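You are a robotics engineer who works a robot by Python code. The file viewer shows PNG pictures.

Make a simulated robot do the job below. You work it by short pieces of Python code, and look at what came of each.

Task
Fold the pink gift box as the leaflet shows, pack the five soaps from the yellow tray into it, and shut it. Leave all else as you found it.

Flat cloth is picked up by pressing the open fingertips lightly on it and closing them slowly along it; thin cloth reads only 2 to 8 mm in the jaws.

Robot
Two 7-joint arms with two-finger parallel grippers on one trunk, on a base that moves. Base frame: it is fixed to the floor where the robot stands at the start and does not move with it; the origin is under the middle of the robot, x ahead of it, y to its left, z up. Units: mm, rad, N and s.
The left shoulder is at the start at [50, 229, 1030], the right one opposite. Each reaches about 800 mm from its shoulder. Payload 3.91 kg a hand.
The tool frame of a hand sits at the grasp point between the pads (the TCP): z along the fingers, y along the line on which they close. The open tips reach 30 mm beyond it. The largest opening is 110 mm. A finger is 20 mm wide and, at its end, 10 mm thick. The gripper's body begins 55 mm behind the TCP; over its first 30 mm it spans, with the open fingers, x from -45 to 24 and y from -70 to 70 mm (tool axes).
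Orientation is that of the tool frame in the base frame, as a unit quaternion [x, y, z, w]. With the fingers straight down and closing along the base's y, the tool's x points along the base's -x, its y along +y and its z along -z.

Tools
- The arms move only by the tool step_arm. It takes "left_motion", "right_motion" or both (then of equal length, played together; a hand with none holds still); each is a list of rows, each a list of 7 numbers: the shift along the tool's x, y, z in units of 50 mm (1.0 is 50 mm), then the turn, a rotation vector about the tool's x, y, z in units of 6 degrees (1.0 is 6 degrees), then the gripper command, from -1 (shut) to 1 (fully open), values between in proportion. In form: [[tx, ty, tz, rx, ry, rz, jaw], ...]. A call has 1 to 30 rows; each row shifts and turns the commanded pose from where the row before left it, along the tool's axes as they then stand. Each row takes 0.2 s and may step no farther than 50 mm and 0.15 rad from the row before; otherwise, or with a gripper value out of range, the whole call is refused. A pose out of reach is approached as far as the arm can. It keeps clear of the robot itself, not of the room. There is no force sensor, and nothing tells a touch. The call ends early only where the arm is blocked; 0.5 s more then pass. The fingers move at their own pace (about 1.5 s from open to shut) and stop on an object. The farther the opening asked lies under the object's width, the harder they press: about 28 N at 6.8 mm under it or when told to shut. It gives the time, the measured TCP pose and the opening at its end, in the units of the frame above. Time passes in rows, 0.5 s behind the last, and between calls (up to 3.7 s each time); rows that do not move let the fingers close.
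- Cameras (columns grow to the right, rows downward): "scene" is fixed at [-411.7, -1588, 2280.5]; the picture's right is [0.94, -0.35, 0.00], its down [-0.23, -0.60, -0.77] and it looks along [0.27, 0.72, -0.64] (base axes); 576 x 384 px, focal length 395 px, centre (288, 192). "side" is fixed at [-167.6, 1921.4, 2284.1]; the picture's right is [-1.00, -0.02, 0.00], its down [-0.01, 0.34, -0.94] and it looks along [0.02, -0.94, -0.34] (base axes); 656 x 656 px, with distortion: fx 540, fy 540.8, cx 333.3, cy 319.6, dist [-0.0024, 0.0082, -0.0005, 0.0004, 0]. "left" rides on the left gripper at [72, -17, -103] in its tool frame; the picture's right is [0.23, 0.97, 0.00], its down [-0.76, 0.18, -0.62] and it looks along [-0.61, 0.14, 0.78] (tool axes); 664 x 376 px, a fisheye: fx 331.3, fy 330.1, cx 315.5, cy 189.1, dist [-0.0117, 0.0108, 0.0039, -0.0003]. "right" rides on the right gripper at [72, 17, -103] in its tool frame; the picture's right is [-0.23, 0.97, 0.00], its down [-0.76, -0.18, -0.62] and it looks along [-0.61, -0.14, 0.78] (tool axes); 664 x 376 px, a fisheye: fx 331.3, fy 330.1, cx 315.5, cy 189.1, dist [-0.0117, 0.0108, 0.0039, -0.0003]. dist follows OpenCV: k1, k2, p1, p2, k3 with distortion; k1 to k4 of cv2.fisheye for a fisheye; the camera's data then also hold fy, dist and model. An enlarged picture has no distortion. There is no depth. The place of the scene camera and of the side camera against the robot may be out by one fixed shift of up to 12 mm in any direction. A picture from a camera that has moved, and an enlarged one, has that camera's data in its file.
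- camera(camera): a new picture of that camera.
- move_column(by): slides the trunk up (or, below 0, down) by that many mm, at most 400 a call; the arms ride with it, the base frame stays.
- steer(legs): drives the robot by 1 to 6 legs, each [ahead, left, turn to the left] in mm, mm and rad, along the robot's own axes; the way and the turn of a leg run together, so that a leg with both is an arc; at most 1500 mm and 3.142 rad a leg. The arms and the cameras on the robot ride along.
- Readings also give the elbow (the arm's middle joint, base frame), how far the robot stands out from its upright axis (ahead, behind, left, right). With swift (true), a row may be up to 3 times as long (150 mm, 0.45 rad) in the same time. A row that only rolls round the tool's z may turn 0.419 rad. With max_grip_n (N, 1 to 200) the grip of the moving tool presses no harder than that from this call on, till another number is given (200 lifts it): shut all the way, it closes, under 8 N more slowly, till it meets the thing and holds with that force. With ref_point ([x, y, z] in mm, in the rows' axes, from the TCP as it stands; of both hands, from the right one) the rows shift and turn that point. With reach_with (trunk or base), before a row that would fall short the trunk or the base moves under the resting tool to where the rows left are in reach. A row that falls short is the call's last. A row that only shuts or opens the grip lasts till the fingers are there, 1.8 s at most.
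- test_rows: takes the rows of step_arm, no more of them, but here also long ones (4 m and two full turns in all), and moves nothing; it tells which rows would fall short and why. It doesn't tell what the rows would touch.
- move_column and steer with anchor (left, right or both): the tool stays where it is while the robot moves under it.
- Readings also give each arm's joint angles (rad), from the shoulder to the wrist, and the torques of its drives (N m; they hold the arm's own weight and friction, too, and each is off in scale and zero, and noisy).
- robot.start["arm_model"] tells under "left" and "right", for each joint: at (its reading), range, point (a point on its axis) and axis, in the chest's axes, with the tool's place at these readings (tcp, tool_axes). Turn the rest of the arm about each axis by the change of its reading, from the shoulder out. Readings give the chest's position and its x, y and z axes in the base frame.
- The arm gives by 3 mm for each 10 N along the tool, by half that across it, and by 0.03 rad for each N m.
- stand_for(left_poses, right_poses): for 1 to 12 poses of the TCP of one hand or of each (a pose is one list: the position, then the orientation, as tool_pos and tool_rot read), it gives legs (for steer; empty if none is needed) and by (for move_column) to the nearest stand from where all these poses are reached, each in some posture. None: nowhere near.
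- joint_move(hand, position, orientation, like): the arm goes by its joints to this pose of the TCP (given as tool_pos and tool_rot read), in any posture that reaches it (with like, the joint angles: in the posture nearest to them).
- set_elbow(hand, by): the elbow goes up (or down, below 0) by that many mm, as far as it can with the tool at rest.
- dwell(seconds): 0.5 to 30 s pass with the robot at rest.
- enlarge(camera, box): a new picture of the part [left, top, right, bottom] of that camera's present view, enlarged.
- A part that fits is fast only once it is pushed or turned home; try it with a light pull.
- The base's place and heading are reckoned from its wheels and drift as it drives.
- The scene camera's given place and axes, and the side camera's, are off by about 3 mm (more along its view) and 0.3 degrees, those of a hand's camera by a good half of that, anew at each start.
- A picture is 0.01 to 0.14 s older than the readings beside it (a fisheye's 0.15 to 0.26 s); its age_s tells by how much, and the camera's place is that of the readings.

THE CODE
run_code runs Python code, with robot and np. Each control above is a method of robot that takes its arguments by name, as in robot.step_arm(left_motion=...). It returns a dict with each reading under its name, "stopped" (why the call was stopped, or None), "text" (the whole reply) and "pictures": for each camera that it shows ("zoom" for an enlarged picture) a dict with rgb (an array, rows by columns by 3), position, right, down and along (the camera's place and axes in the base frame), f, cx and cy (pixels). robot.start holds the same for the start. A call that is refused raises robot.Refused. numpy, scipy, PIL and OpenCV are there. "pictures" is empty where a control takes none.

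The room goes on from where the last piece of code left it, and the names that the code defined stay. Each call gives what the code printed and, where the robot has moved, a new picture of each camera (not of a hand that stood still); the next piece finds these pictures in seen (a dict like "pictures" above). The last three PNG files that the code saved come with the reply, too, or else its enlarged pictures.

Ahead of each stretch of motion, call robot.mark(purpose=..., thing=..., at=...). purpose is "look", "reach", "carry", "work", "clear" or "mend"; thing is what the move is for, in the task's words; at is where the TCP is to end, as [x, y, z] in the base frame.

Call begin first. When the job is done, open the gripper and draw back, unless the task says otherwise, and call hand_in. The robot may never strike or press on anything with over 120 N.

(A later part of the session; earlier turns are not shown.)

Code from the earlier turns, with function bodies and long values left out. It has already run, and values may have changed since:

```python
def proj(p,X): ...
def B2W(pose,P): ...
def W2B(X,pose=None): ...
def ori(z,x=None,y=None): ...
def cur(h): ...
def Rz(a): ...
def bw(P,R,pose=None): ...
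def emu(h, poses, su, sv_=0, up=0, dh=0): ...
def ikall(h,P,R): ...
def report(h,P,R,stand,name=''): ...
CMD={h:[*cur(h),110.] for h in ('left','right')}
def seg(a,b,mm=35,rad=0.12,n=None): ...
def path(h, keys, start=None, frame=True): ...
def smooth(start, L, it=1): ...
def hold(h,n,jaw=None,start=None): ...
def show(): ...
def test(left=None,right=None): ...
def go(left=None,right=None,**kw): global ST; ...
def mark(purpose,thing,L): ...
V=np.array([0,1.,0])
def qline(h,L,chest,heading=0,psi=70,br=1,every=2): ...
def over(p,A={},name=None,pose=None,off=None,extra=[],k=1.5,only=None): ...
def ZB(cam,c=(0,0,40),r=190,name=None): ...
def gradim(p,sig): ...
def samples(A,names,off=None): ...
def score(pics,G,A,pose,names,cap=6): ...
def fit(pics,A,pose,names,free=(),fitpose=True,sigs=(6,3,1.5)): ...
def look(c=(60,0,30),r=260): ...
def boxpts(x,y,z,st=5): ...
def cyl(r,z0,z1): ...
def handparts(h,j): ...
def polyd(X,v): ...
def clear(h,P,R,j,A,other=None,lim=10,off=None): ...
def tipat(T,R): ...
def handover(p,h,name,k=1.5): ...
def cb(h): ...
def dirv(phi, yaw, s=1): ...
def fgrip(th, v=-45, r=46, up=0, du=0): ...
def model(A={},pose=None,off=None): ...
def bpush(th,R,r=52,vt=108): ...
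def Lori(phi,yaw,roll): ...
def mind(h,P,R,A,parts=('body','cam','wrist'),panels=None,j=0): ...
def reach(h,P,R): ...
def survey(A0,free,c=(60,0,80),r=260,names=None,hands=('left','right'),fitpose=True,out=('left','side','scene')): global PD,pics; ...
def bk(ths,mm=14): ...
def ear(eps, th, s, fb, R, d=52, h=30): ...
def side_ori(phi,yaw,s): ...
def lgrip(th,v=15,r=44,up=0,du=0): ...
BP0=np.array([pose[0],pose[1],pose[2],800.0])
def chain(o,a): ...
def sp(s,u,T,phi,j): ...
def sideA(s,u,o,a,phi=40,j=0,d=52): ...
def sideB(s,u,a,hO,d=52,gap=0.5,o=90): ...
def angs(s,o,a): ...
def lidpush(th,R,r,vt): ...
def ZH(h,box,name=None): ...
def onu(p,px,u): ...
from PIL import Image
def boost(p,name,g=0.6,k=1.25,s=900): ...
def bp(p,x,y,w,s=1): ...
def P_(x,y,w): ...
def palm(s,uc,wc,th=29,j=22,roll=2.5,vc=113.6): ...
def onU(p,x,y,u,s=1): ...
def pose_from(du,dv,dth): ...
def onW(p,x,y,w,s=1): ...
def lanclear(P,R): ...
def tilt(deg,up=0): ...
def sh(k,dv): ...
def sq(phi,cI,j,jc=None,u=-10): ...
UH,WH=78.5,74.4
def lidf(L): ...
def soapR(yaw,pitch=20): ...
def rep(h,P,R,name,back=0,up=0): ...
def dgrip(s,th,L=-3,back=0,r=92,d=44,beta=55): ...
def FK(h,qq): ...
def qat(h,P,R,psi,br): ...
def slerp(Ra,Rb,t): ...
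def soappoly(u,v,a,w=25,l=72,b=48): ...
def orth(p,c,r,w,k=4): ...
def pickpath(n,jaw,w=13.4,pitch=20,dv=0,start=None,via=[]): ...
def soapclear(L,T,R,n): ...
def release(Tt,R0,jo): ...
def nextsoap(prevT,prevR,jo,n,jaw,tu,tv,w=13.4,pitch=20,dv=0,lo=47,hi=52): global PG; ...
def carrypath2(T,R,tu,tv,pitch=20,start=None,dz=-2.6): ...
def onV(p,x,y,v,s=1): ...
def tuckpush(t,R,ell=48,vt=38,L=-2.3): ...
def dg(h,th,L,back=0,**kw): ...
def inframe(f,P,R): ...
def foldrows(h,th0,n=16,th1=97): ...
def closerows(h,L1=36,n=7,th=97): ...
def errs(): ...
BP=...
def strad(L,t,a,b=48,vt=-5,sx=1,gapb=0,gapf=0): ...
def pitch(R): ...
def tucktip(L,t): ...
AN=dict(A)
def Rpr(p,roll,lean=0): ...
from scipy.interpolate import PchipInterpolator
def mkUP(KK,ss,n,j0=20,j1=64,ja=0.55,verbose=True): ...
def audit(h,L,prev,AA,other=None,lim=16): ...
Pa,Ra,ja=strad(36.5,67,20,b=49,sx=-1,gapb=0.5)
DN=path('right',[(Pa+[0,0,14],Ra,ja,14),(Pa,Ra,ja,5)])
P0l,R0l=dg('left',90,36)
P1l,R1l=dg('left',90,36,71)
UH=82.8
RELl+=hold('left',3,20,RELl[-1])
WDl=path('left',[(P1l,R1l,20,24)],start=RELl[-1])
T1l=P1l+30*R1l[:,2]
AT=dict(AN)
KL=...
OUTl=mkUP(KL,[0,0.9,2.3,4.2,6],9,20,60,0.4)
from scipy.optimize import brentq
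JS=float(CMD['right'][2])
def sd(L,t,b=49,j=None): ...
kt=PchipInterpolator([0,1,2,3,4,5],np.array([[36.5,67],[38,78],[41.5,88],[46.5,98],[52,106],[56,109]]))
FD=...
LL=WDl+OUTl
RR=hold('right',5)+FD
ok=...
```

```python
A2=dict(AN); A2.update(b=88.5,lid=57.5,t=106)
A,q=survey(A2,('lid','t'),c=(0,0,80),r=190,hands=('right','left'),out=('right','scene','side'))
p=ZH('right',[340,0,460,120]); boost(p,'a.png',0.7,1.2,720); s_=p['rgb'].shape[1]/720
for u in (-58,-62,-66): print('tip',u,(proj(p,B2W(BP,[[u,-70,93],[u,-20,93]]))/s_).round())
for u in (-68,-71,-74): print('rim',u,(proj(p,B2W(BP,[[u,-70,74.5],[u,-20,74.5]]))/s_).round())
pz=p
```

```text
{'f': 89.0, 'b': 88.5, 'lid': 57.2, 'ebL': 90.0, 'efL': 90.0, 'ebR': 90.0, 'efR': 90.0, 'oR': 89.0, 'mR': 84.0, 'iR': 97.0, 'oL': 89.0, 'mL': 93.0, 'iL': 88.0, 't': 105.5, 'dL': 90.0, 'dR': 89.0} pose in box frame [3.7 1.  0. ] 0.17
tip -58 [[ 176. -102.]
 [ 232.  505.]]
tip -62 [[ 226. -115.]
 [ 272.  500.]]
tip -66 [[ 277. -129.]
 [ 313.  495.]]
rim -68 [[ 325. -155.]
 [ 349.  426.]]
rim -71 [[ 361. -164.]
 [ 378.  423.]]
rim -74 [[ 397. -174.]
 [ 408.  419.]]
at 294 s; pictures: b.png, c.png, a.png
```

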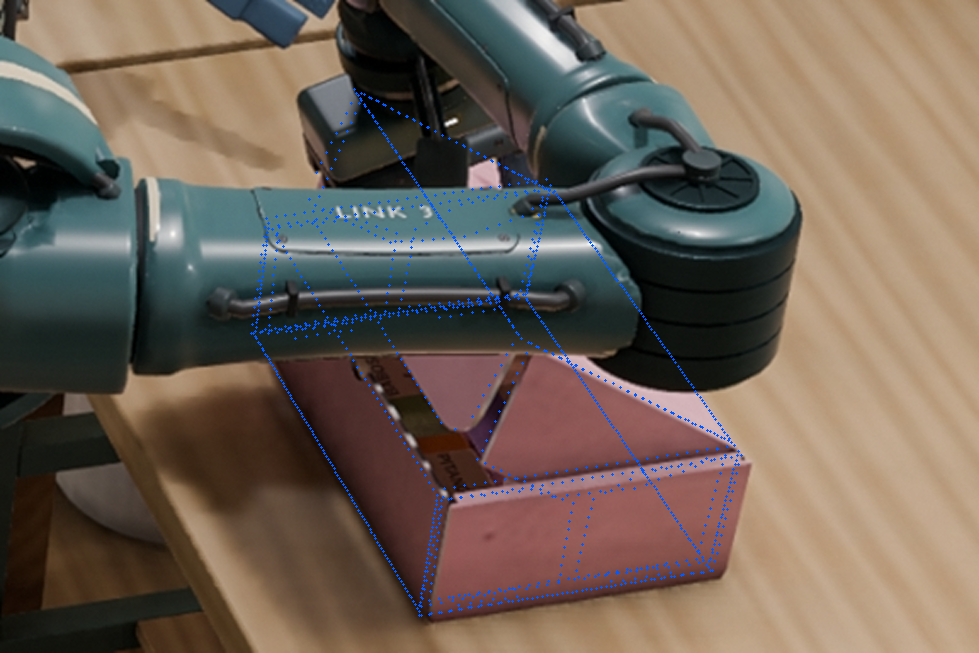

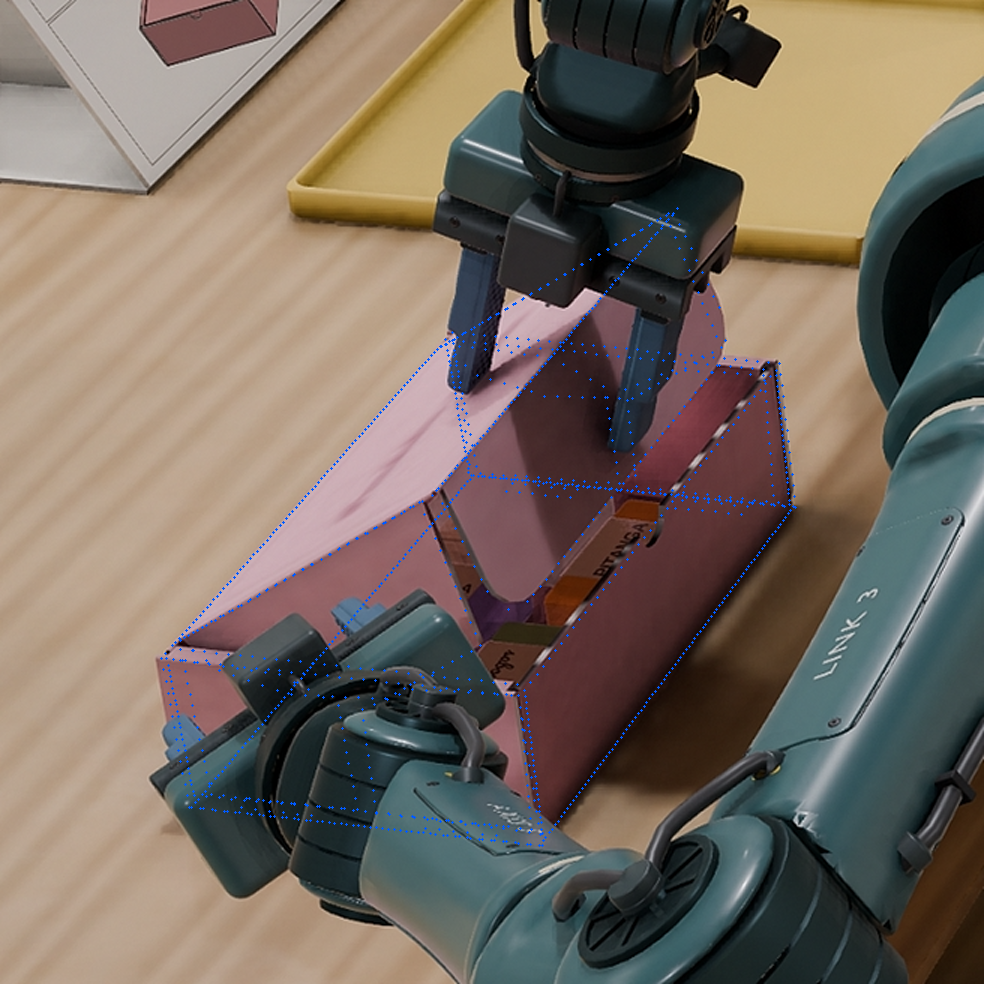

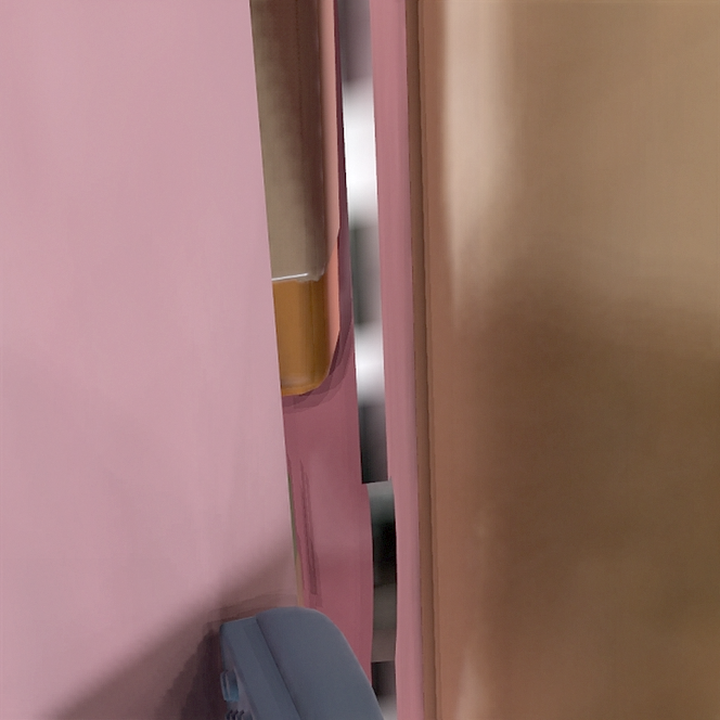

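```python
print('soap top edge',[onW(pz,x,y,24,s_) for x,y in [(320,50),(324,250),(325,350)]])
print('soap side',[onW(pz,x,y,13,s_) for x,y in [(334,50),(338,250),(338,330)]])
print('rim in',[onW(pz,x,y,74.5,s_) for x,y in [(338,20),(348,220),(361,470)]],'out',[onW(pz,x,y,74.5,s_) for x,y in [(371,20),(378,220),(388,470)]])
print('foot out',[onW(pz,x,y,1,s_) for x,y in [(405,20),(410,220),(415,470),(420,680)]])
print('tip',[onW(pz,x,y,94,s_) for x,y in [(251,20),(267,220),(288,500)]])
print(W2B(pz['position']))
```

```text
soap top edge [array([-61.9, -48.2,  24. ]), array([-61.2, -25.9,  24. ]), array([-60.7, -13.4,  24. ])]
soap side [array([-62.5, -46.4,  13. ]), array([-62., -23.,  13.]), array([-61.5, -12.6,  13. ])]
rim in [array([-68.5, -57. ,  74.5]), array([-68.7, -40.1,  74.5]), array([-69. , -15.1,  74.5])] out [array([-71.4, -56.4,  74.5]), array([-71.5, -39.7,  74.5]), array([-71.9, -14.8,  74.5])]
foot out [array([-70.5, -46.4,   1. ]), array([-70.8, -22.5,   1. ]), array([-70.9,  13. ,   1. ]), array([-71.2,  49.1,   1. ])]
tip [array([-63.3, -60.7,  94. ]), array([-63.5, -45.6,  94. ]), array([-63.6, -20.2,  94. ])]
[[-83.15 -77.43 242.8 ]]
at 294 s; pictures: none, as the robot has not moved
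```

```python
IN=[]
for L_,t_,du in [(58.5,109,1.2),(61,109,2.2),(63.3,109,2.5),(65.5,108.5,2.5),(67.5,108,2.5)]:
    P,R,j=sd(L_,t_); P=P+[du,0,0]; IN.append((*bw(P,R),j)); print(L_,P.round(1),round(pitch(R),1),'front tip outer',(P+30*R[:,2]+R[:,1]*(j/2+10)).round(1),tucktip(L_,t_).round(1))
if test(right=IN):
    mark('work','tuck flap and lid of the pink gift box',IN)
    go(right=IN)
    ZB('scene',(0,0,70),140,'b.png'); ZB('side',(0,0,70),150,'c.png')
    pz=ZH('right',[340,0,460,120]); boost(pz,'a.png',0.7,1.2,720)
```

```text
58.5 [-36.8  -5.  143.7] 20.0 front tip outer [-64.8  -5.  101.6] [-59.2   0.   87.1]
61 [-38.7  -5.  138.4] 22.5 front tip outer [-64.9  -5.   95. ] [-59.6   0.   80.9]
63.3 [-40.8  -5.  133.3] 24.8 front tip outer [-65.3  -5.   89. ] [-59.7   0.   75.2]
65.5 [-43.6  -5.  128.6] 27.2 front tip outer [-66.2  -5.   83.2] [-60.2   0.   69.8]
67.5 [-45.9  -5.  124.1] 29.4 front tip outer [-66.8  -5.   78. ] [-60.6   0.   64.8]
test right 5 / 1 every row is in reach
left B [-44.9 225.  148.4] err [ 1.2 -1.1  0.6] [ 0.  -0.  -0.3] jaw 59.9 q [-0.63  1.44  0.13  2.29 -0.95  0.06  2.38] elb [-394.  529.  308.]
right B [-48.2  -5.  123.9] err [-2.3 -0.  -0.2] [0.1 0.4 0.2] jaw 62.0 q [ 1.56  0.26 -1.76  2.08  0.98 -1.54  0.3 ] elb [ -83. -297.  343.]
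t 295.6 base [294.1, 7.5, -0.138] chest [293.5, 10.5, 1151.5]
at 296 s; pictures: scene, right, side, b.png, c.png, a.png
```

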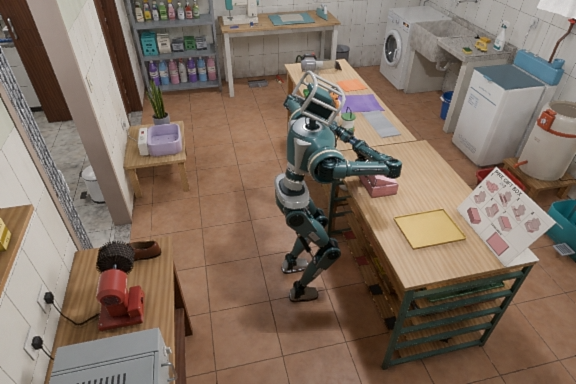

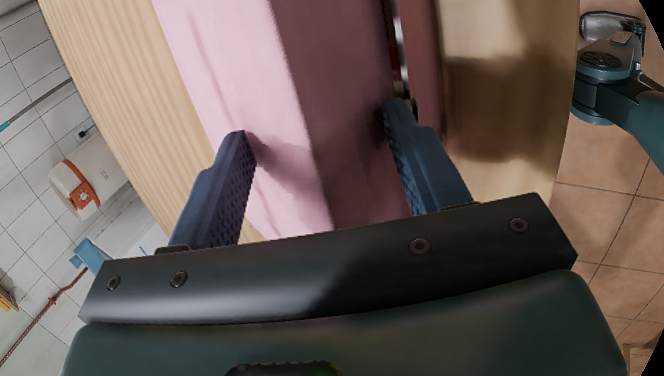

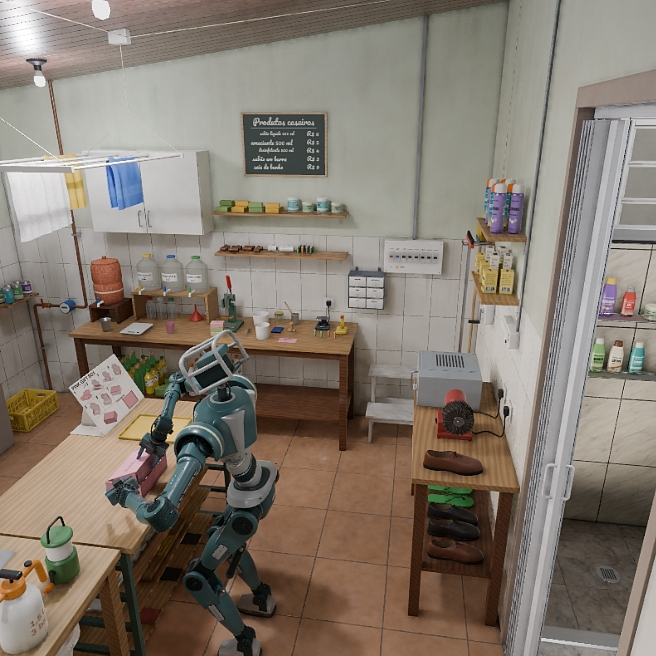

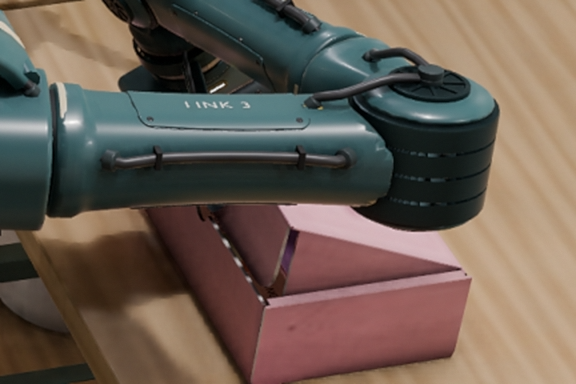

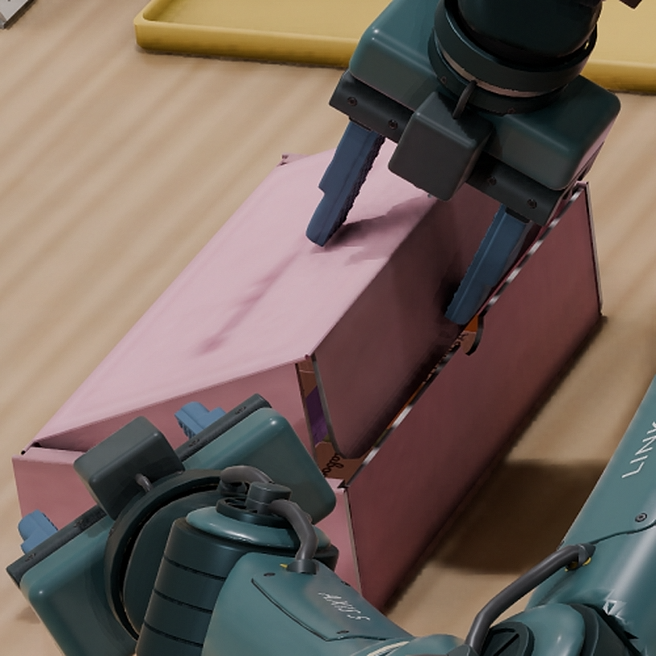

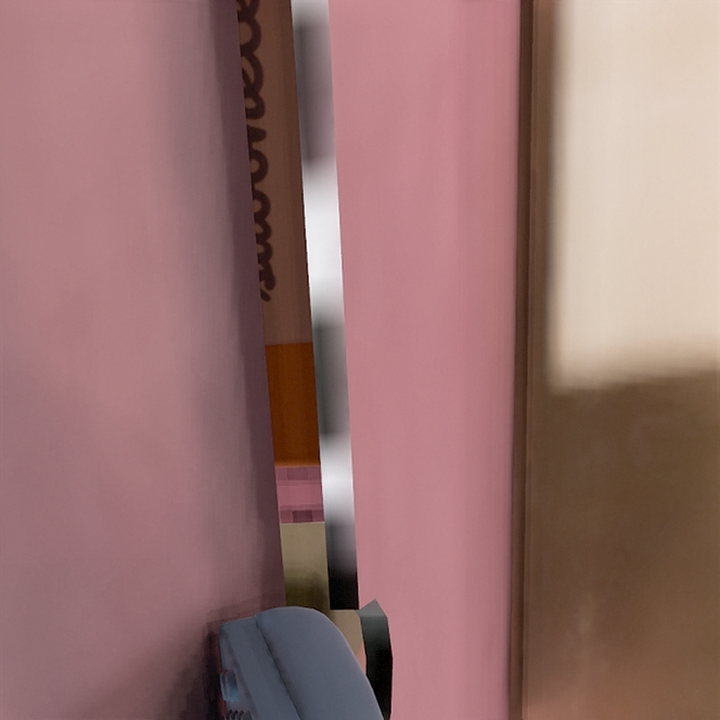

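```python
A2=dict(A); A2.update(lid=68.5,t=106)
A,q=survey(A2,('lid','t'),c=(0,0,70),r=170,hands=('right','left'),out=('right','scene','side'))
m=model(A); print('tuck outline w',m['t'][:,2].round(1),'u',m['t'][:,0].round(1))
ps=ZB('side',(-55,60,85),60); boost(ps,'a.png',0.7,1.15,800)
for L_,t_ in [(64,106),(66,106),(68,106)]:
    er,ef=lidf(L_); C=np.array([UH,106.5+2,WH])+149.5*er; print(L_,(proj(ps,B2W(BP,[C,tucktip(L_,t_)+[-1.4,85,0],tucktip(L_,t_)+[-1.4,20,0]]))*800/656).round().tolist())
print('rim',(proj(ps,B2W(BP,[[-69.3,110,74.4],[-69,20,74.4]]))*800/656).round().tolist())
```

```text
{'f': 89.0, 'b': 88.5, 'lid': 68.6, 'ebL': 90.0, 'efL': 90.0, 'ebR': 90.0, 'efR': 90.0, 'oR': 89.0, 'mR': 84.0, 'iR': 97.0, 'oL': 89.0, 'mL': 93.0, 'iL': 88.0, 't': 106.4, 'dL': 90.0, 'dR': 89.0} pose in box frame [ 5.8 -5.2  0. ] 0.06
tuck outline w [132.6  83.9  70.9  66.   66.   70.9  83.9 132.6] u [-59.3 -64.8 -66.3 -66.9 -66.9 -66.3 -64.8 -59.3]
64 [[244.0, 315.0], [389.0, 510.0], [529.0, 334.0]]
66 [[256.0, 334.0], [392.0, 529.0], [531.0, 353.0]]
68 [[268.0, 354.0], [393.0, 548.0], [532.0, 372.0]]
rim [[353.0, 580.0], [547.0, 335.0]]
at 296 s; pictures: b.png, c.png, a.png
```

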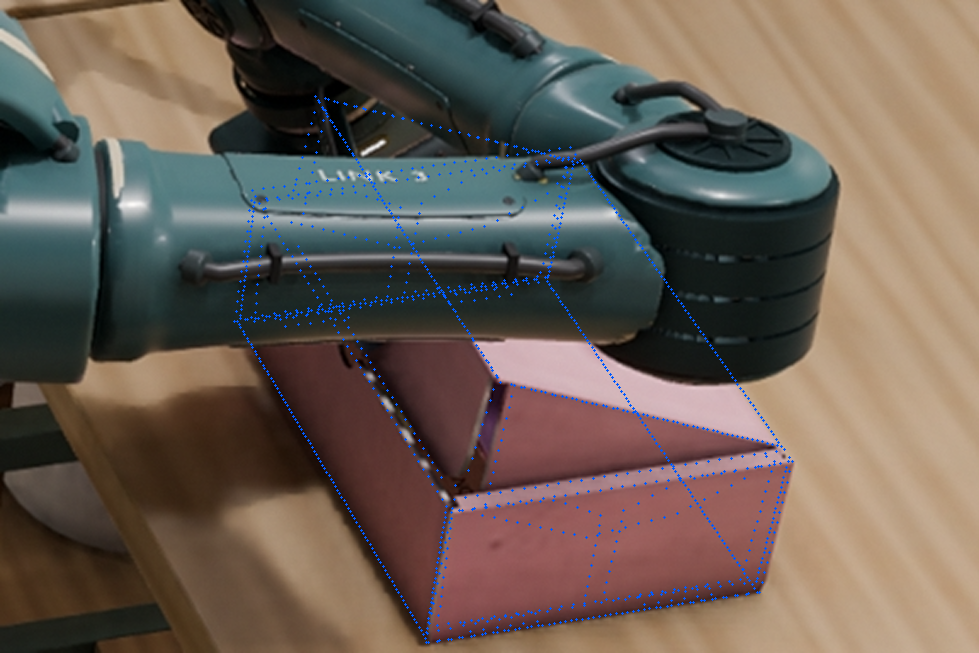

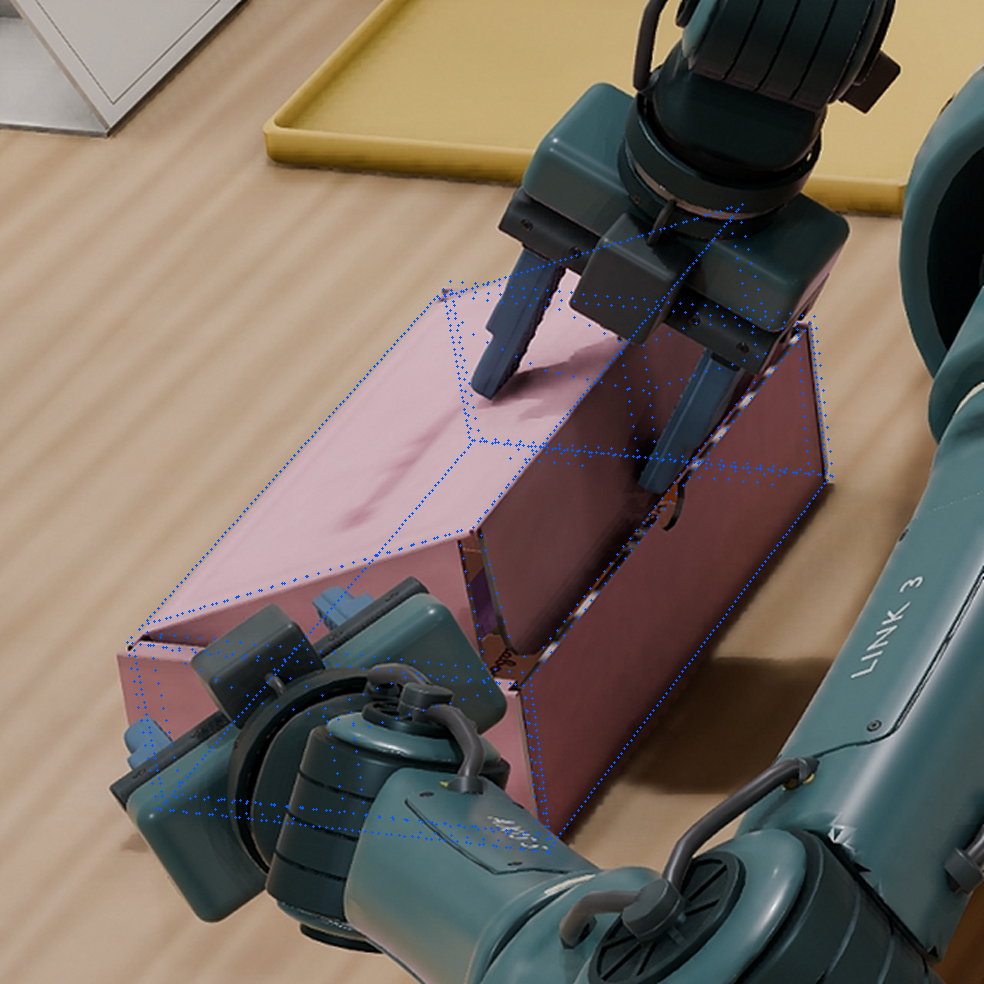

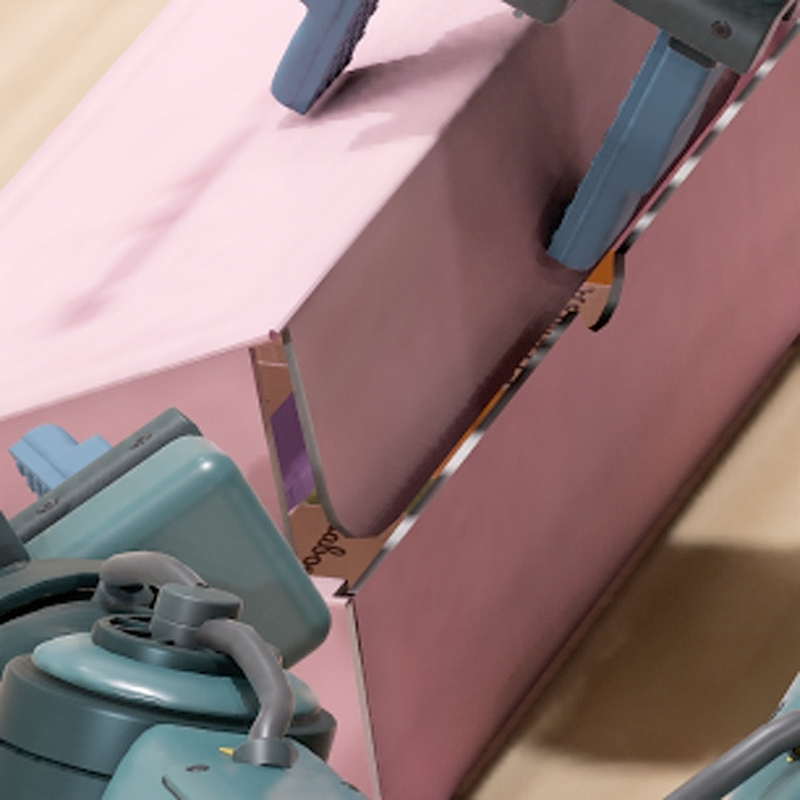

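```python
Pc,Rc,jc=cb('right'); Tb=Pc+30*Rc[:,2]-Rc[:,1]*jc/2; print(Tb,Rc[:,1])
d=Tb-[UH+2.5,-5,WH]; rb=d@lidf(67.5)[0]; print('r',rb,'off',d@lidf(67.5)[1])
def backp(L,ph,j,du=2.5,r=None):
    er,ef=lidf(L); T=np.array([UH+du,-5,WH])+(rb if r is None else r)*er-1.4*ef
    a=np.radians(ph); R=ori([np.sin(a),0,-np.cos(a)],x=-V)
    return T+R[:,1]*j/2-30*R[:,2],R,j
PS=[]
for L_,ph,j,du in [(69,25,66,2.5),(70.8,19,70,2.3),(73,13,70,2.1),(75.5,7,70,1.9),(78.5,3,70,1.7),(81.5,1,70,1.5),(84.5,0,70,1.5),(87,0,70,1.5),(89,0,70,1.5),(90.5,0,70,1.5),(91.5,0,70,1.5)]:
    P,R,j=backp(L_,ph,j,du); PS.append((*bw(P,R),j)); print(L_,P.round(1),'front inner',(P+30*R[:,2]+R[:,1]*j/2).round(1),'outer',(P+30*R[:,2]+R[:,1]*(j/2+10)).round(1))
if test(right=PS):
    mark('work','lid of the pink gift box',PS)
    ok=go(right=PS[:7])
    e=Rz(-BP[2])@(cur('right')[0]-CMD['right'][0])
    if ok and e[2]<4: go(right=PS[7:])
    ZB('scene',(0,0,50),140,'b.png'); ZB('side',(0,0,50),150,'c.png')
```

```text
[ -4.38  -5.   113.06] [-0.87  0.   -0.49]
r 97.6451965576555 off -1.4000000000000754
69 [-47.9  -5.  123.9] front inner [-65.2  -5.   82.8] outer [-74.2  -5.   78.6]
70.8 [-49.5  -5.  124.8] front inner [-72.8  -5.   85. ] outer [-82.3  -5.   81.8]
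73 [-48.9  -5.  125.6] front inner [-76.3  -5.   88.5] outer [-86.   -5.   86.3]
75.5 [-47.9  -5.  125.7] front inner [-79.   -5.   91.7] outer [-88.9  -5.   90.5]
78.5 [-47.4  -5.  123.4] front inner [-80.8  -5.   91.6] outer [-90.8  -5.   91.1]
81.5 [-47.6  -5.  119.6] front inner [-82.1  -5.   89. ] outer [-92.1  -5.   88.8]
84.5 [-47.8  -5.  115.2] front inner [-82.8  -5.   85.2] outer [-92.8  -5.   85.2]
87 [-48.1  -5.  110.9] front inner [-83.1  -5.   80.9] outer [-93.1  -5.   80.9]
89 [-48.3  -5.  107.5] front inner [-83.3  -5.   77.5] outer [-93.3  -5.   77.5]
90.5 [-48.4  -5.  104.9] front inner [-83.4  -5.   74.9] outer [-93.4  -5.   74.9]
91.5 [-48.3  -5.  103.2] front inner [-83.3  -5.   73.2] outer [-93.3  -5.   73.2]
test right 11 / 1 every row is in reach
left B [-44.7 225.1 148.3] err [ 1.3 -0.9  0.5] [ 0.   0.2 -0.4] jaw 59.9 q [-0.63  1.44  0.13  2.29 -0.95  0.06  2.38] elb [-394.  529.  308.]
right B [-48.3  -5.4 116.4] err [-0.6 -0.4  1.2] [ 0.1 -0.6  0. ] jaw 70.2 q [ 1.48  0.28 -1.61  1.8   1.46 -1.52 -0.05] elb [ -84. -303.  323.]
t 297.5 base [294.1, 7.5, -0.138] chest [293.7, 10.7, 1151.5]
left B [-44.6 225.3 148.3] err [ 1.4 -0.8  0.5] [ 0.  -0.  -0.3] jaw 59.9 q [-0.63  1.44  0.12  2.29 -0.95  0.06  2.38] elb [-394.  529.  308.]
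right B [-48.6  -5.2 103.3] err [-0.2 -0.2  0.1] [ 0.3 -0.4  0.2] jaw 69.8 q [ 1.47  0.28 -1.64  1.79  1.45 -1.49 -0.06] elb [ -85. -304.  318.]
t 298.6 base [294.1, 7.5, -0.138] chest [293.8, 10.2, 1151.3]
at 299 s; pictures: scene, right, side, b.png, c.png
```

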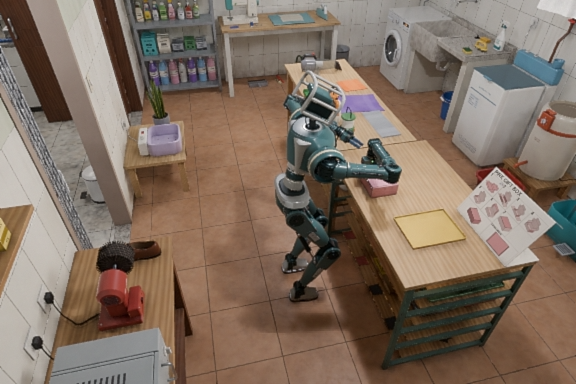

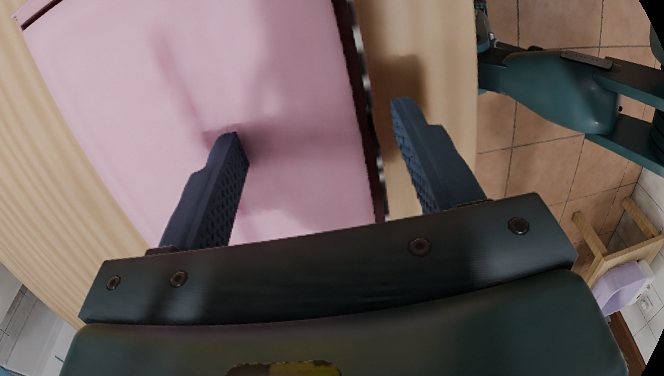

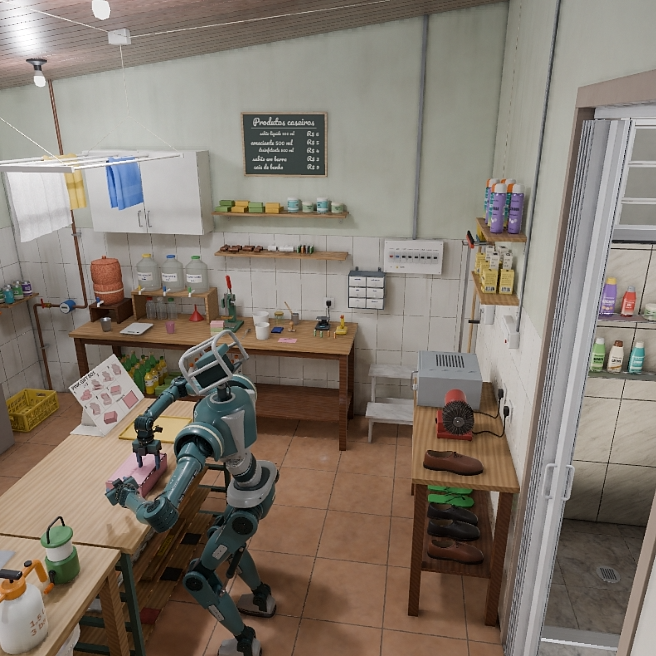

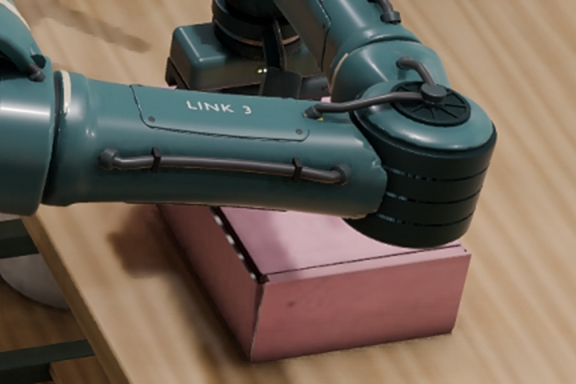

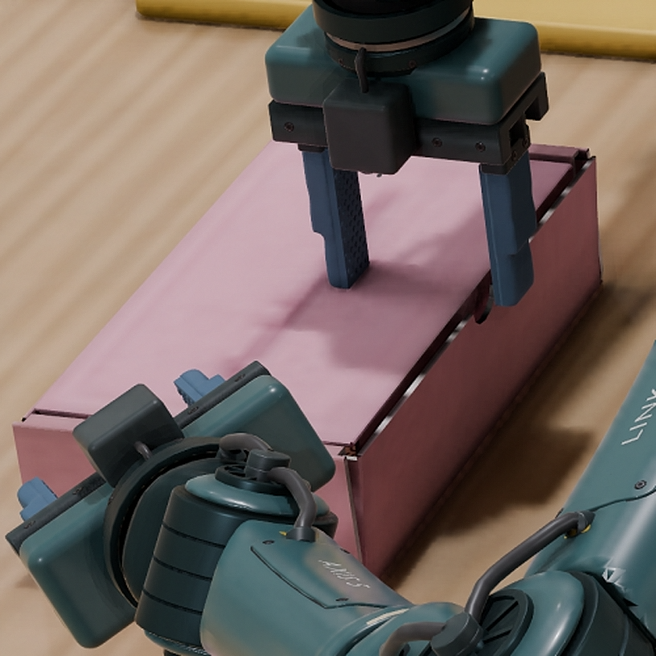

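```python
pb4=[ZB('scene',(-40,-90,70),60),ZB('side',(-50,70,70),70)]
Pc,Rc,jc=cb('right')
LF=path('right',[(Pc+[0,0,10],Rc,jc,5),(Pc+[0,-6,60],Rc,90,25)])
FINR=(np.array([-50,-215,250.]),Rc,110)
robot.mark(purpose='clear',thing='pink gift box',at=[round(float(x),1) for x in bw(*FINR[:2])[0]])
go(right=LF)
ST=robot.dwell(seconds=2)
paf=[ZB('scene',(-40,-90,70),60),ZB('side',(-50,70,70),70)]
Image.fromarray(np.vstack([pb4[0]['rgb'],paf[0]['rgb']])).save('a.png')
Image.fromarray(np.hstack([pb4[1]['rgb'],paf[1]['rgb']])).save('b.png')
```

```text
left B [-44.5 225.1 148.3] err [ 1.5 -1.   0.5] [ 0.1  0.1 -0.3] jaw 59.9 q [-0.63  1.44  0.12  2.29 -0.95  0.06  2.38] elb [-394.  529.  308.]
right B [-50.  -10.2 162.3] err [-1.6  0.8 -0.9] [ 0.2 -0.1  0. ] jaw 90.0 q [ 1.56  0.3  -1.55  1.82  1.56 -1.59 -0.06] elb [ -84. -307.  348.]
t 300.1 base [294.1, 7.5, -0.138] chest [294.0, 10.1, 1151.3]
at 302 s; pictures: scene, right, side, a.png, b.png
```

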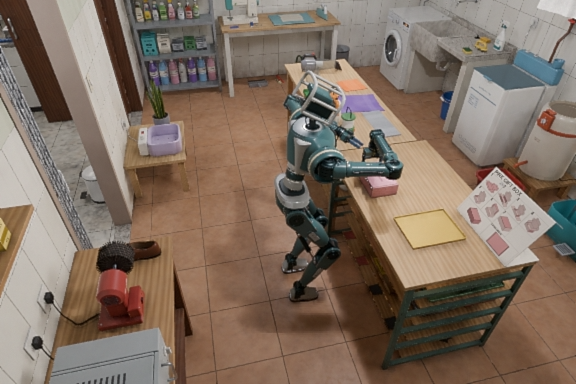

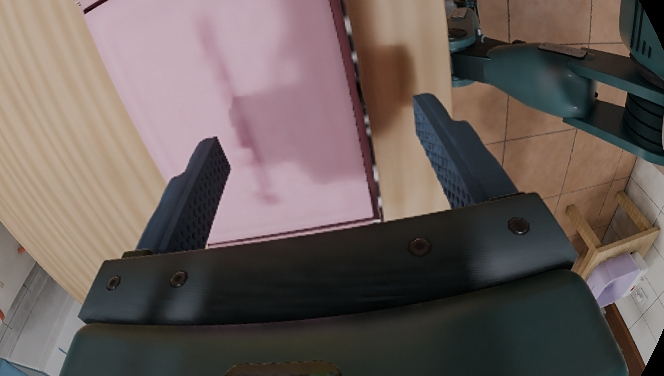

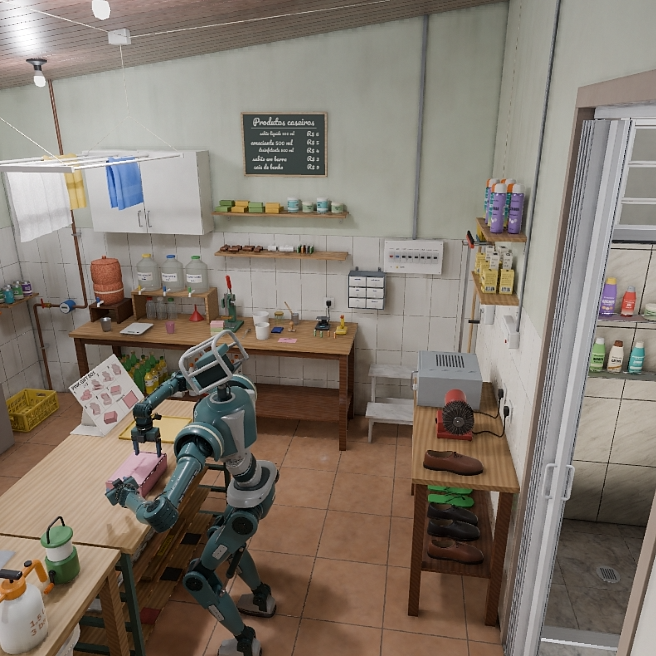

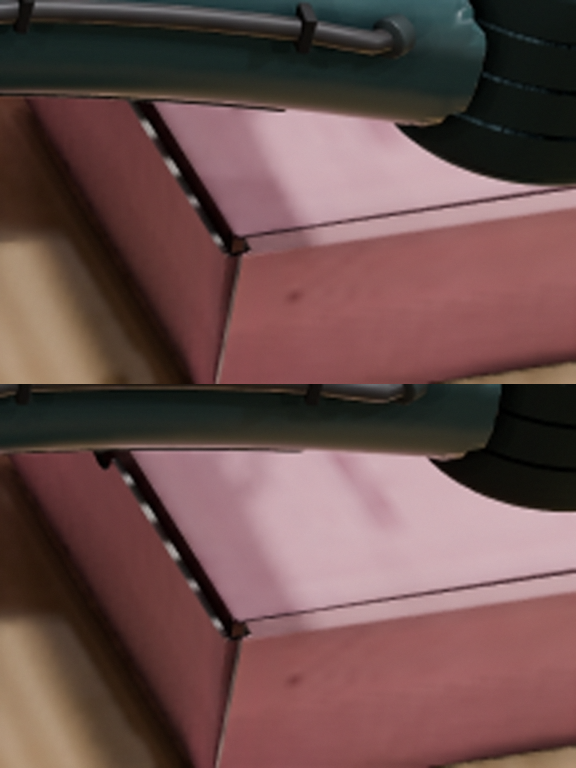

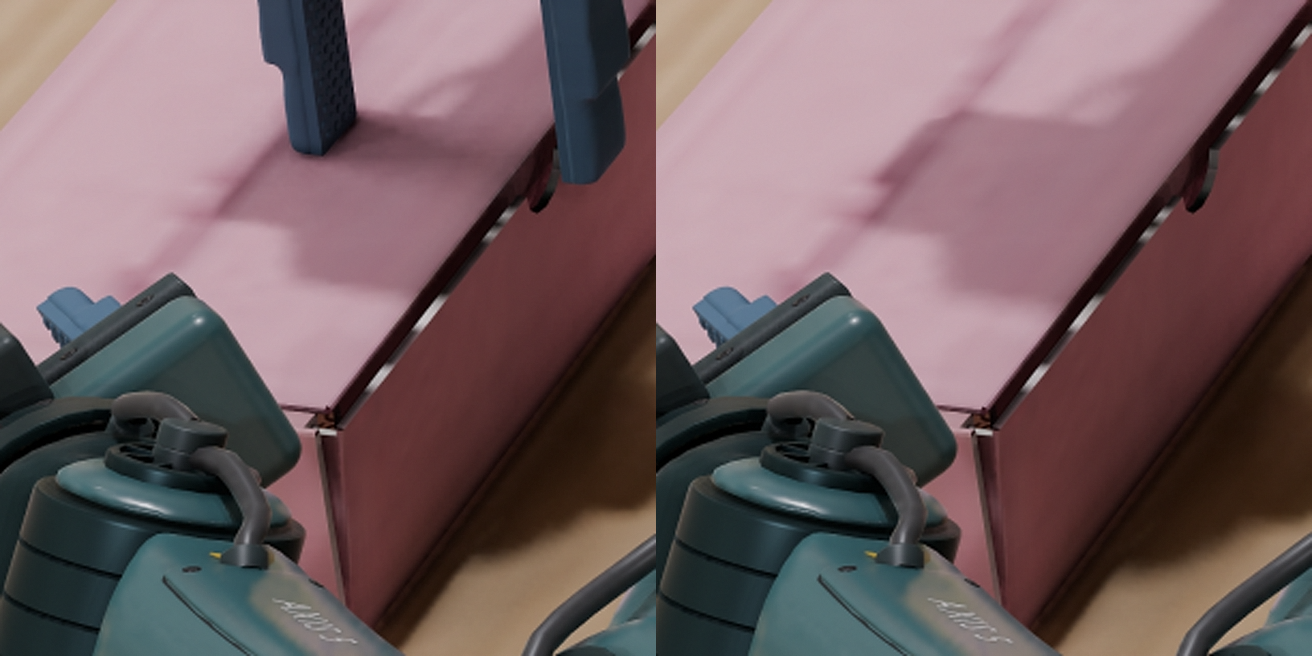

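```python
Pl,Rl,jl=cb('left')
RR=path('right',[(*FINR,28)])
FINL=(Pl+[0,50,80],Rl,110); LL=path('left',[(*FINL,12)])
print(len(RR),len(LL))
if test(left=LL,right=RR):
    mark('clear','pink gift box',RR)
    go(left=LL,right=RR)
    p1=[ZB('scene',(-40,-90,70),60),ZB('side',(-50,70,70),70)]
    ST=robot.dwell(seconds=8)
    p2=[ZB('scene',(-40,-90,70),60),ZB('side',(-50,70,70),70)]
    Image.fromarray(np.hstack([p1[1]['rgb'],p2[1]['rgb']])).save('a.png')
    ZB('scene',(60,-150,40),330,'b.png'); ZB('side',(30,0,50),200,'c.png')
```

```text
8 8
test left 8 / 1 every row is in reach
test right 8 / 1 every row is in reach
left B [-46.4 276.  228.8] err [-0.4 -0.1  1. ] [ 0.1 -0.1 -0.4] jaw 109.7 q [-0.92  1.24  0.82  2.29 -1.1   0.49  2.7 ] elb [-448.  519.  285.]
right B [ -50.4 -215.7  250.5] err [-0.4 -0.7  0.5] [-0.   0.2  0.2] jaw 110.2 q [ 1.71  0.94 -1.42  2.05  1.77 -1.76 -0.43] elb [-188. -478.  380.]
t 304.1 base [294.1, 7.5, -0.138] chest [294.3, 9.8, 1149.8]
at 312 s; pictures: scene, right, left, side, a.png, b.png, c.png
```

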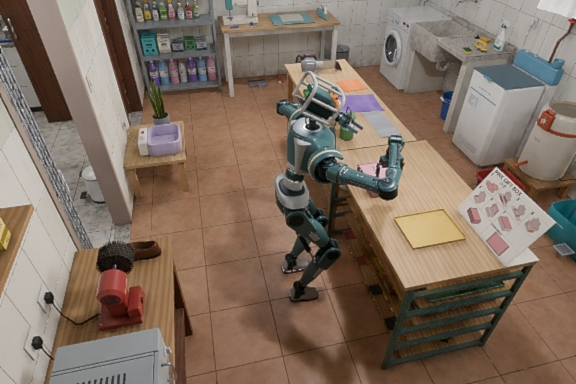

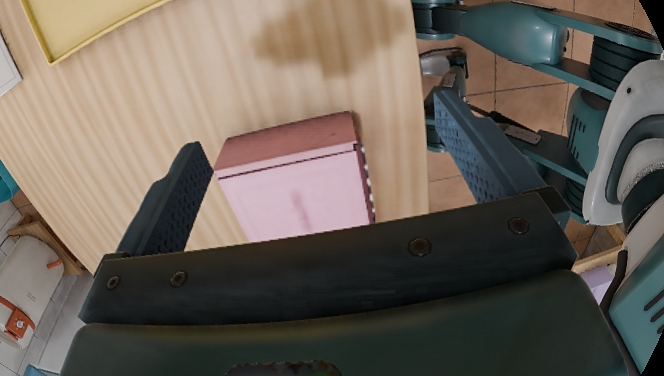

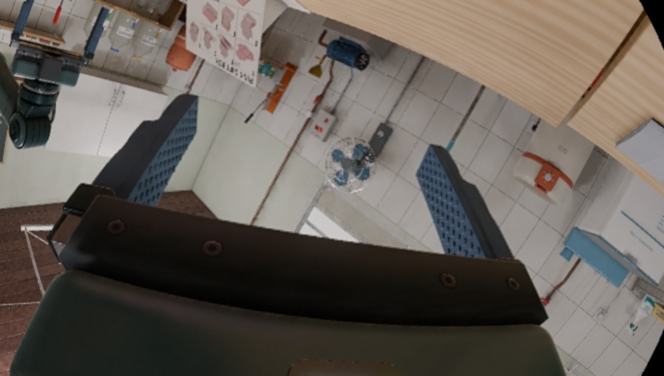

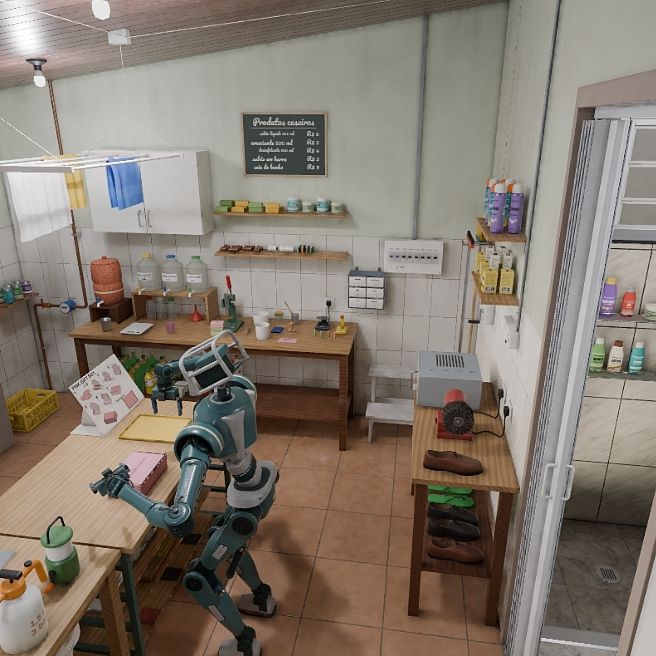

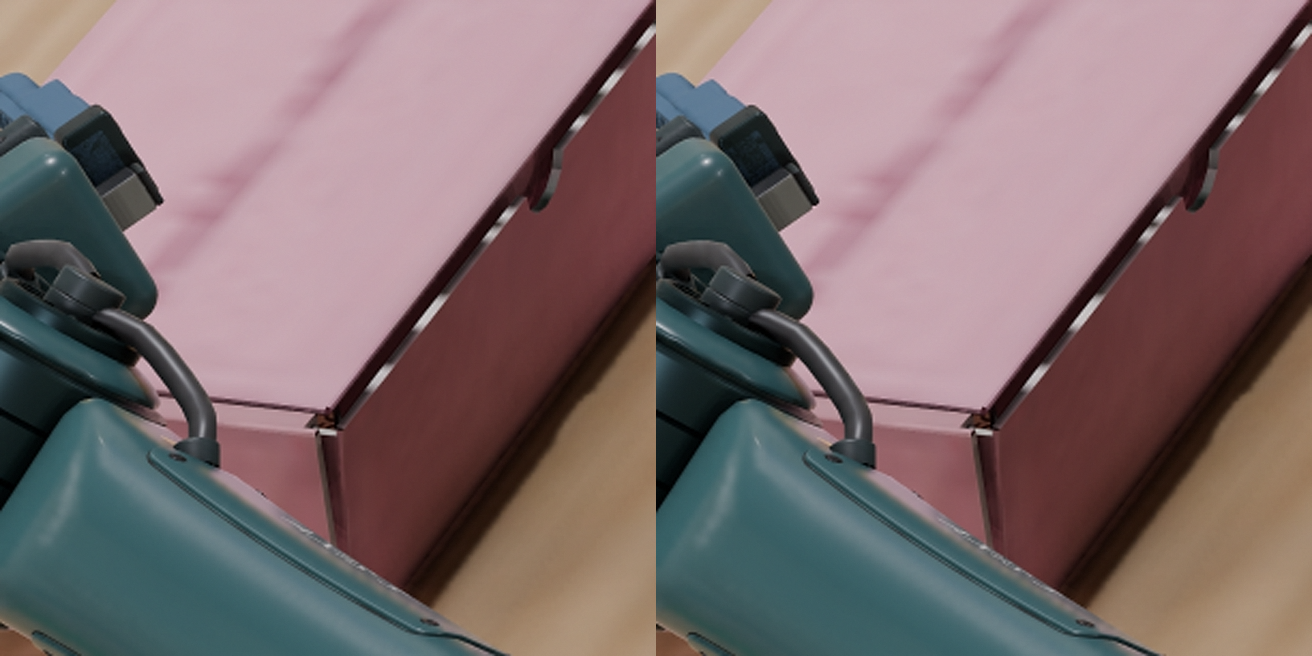

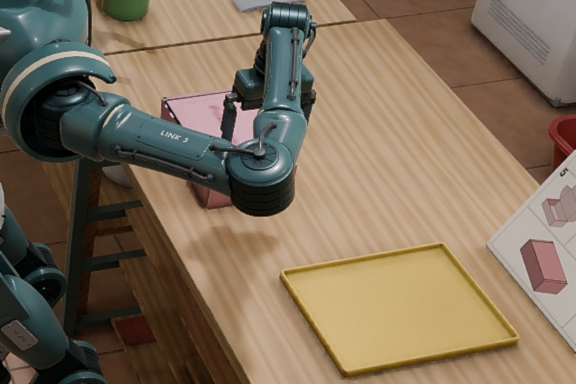

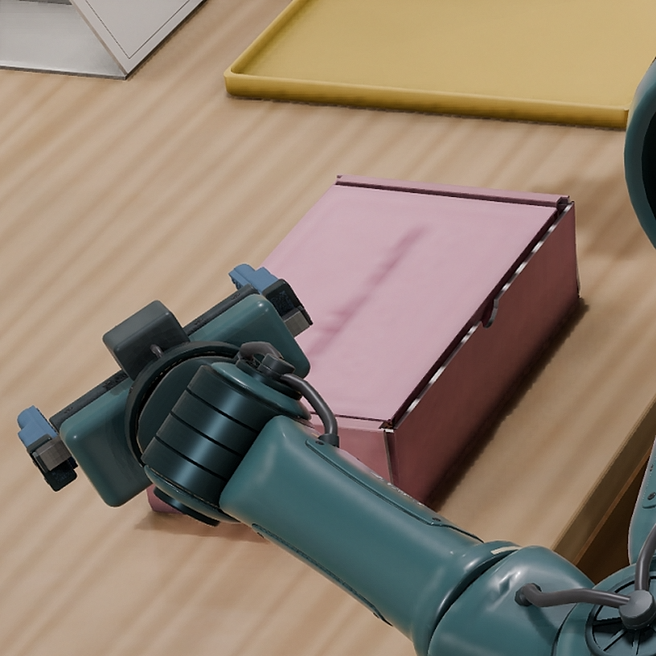

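```python
A2=dict(A); A2.update(lid=92.5,t=88)
A,q=survey(A2,('lid',),c=(0,0,50),r=190,hands=('right',),out=())
print('L',A['b']+A['lid']-90,'shift from blank',np.round(np.array(q[:2])-np.array(BP0[:2]),1),np.linalg.norm(np.array(q[:2])-np.array(BP0[:2])).round(1),np.degrees(q[2]-BP0[2]).round(1))
for cam,box,n in (('scene',(270,40,560,290),'a.png'),('side',(0,330,260,656),'b.png')):
    a=robot.start['pictures'][cam]['rgb']; b=robot.camera(camera=cam)['pictures'][cam]['rgb']
    x0,y0,x1,y1=box; im=np.hstack([a[y0:y1,x0:x1],b[y0:y1,x0:x1]])
    Image.fromarray(im).resize((int(im.shape[1]*2.4),int(im.shape[0]*2.4)),Image.LANCZOS).save(n)
p=ZH('right',[200,90,400,250]); boost(p,'c.png',0.9,1.0,900)
```

```text
{'f': 89.0, 'b': 88.5, 'lid': 93.2, 'ebL': 90.0, 'efL': 90.0, 'ebR': 90.0, 'efR': 90.0, 'oR': 89.0, 'mR': 84.0, 'iR': 97.0, 'oL': 89.0, 'mL': 93.0, 'iL': 88.0, 't': 88.0, 'dL': 90.0, 'dR': 89.0} pose in box frame [ 6.1 -4.5  0. ] 0.06
L 91.66848239450096 shift from blank [50.9 -4.5] 51.1 4.4
at 312 s; pictures: a.png, b.png, c.png
```

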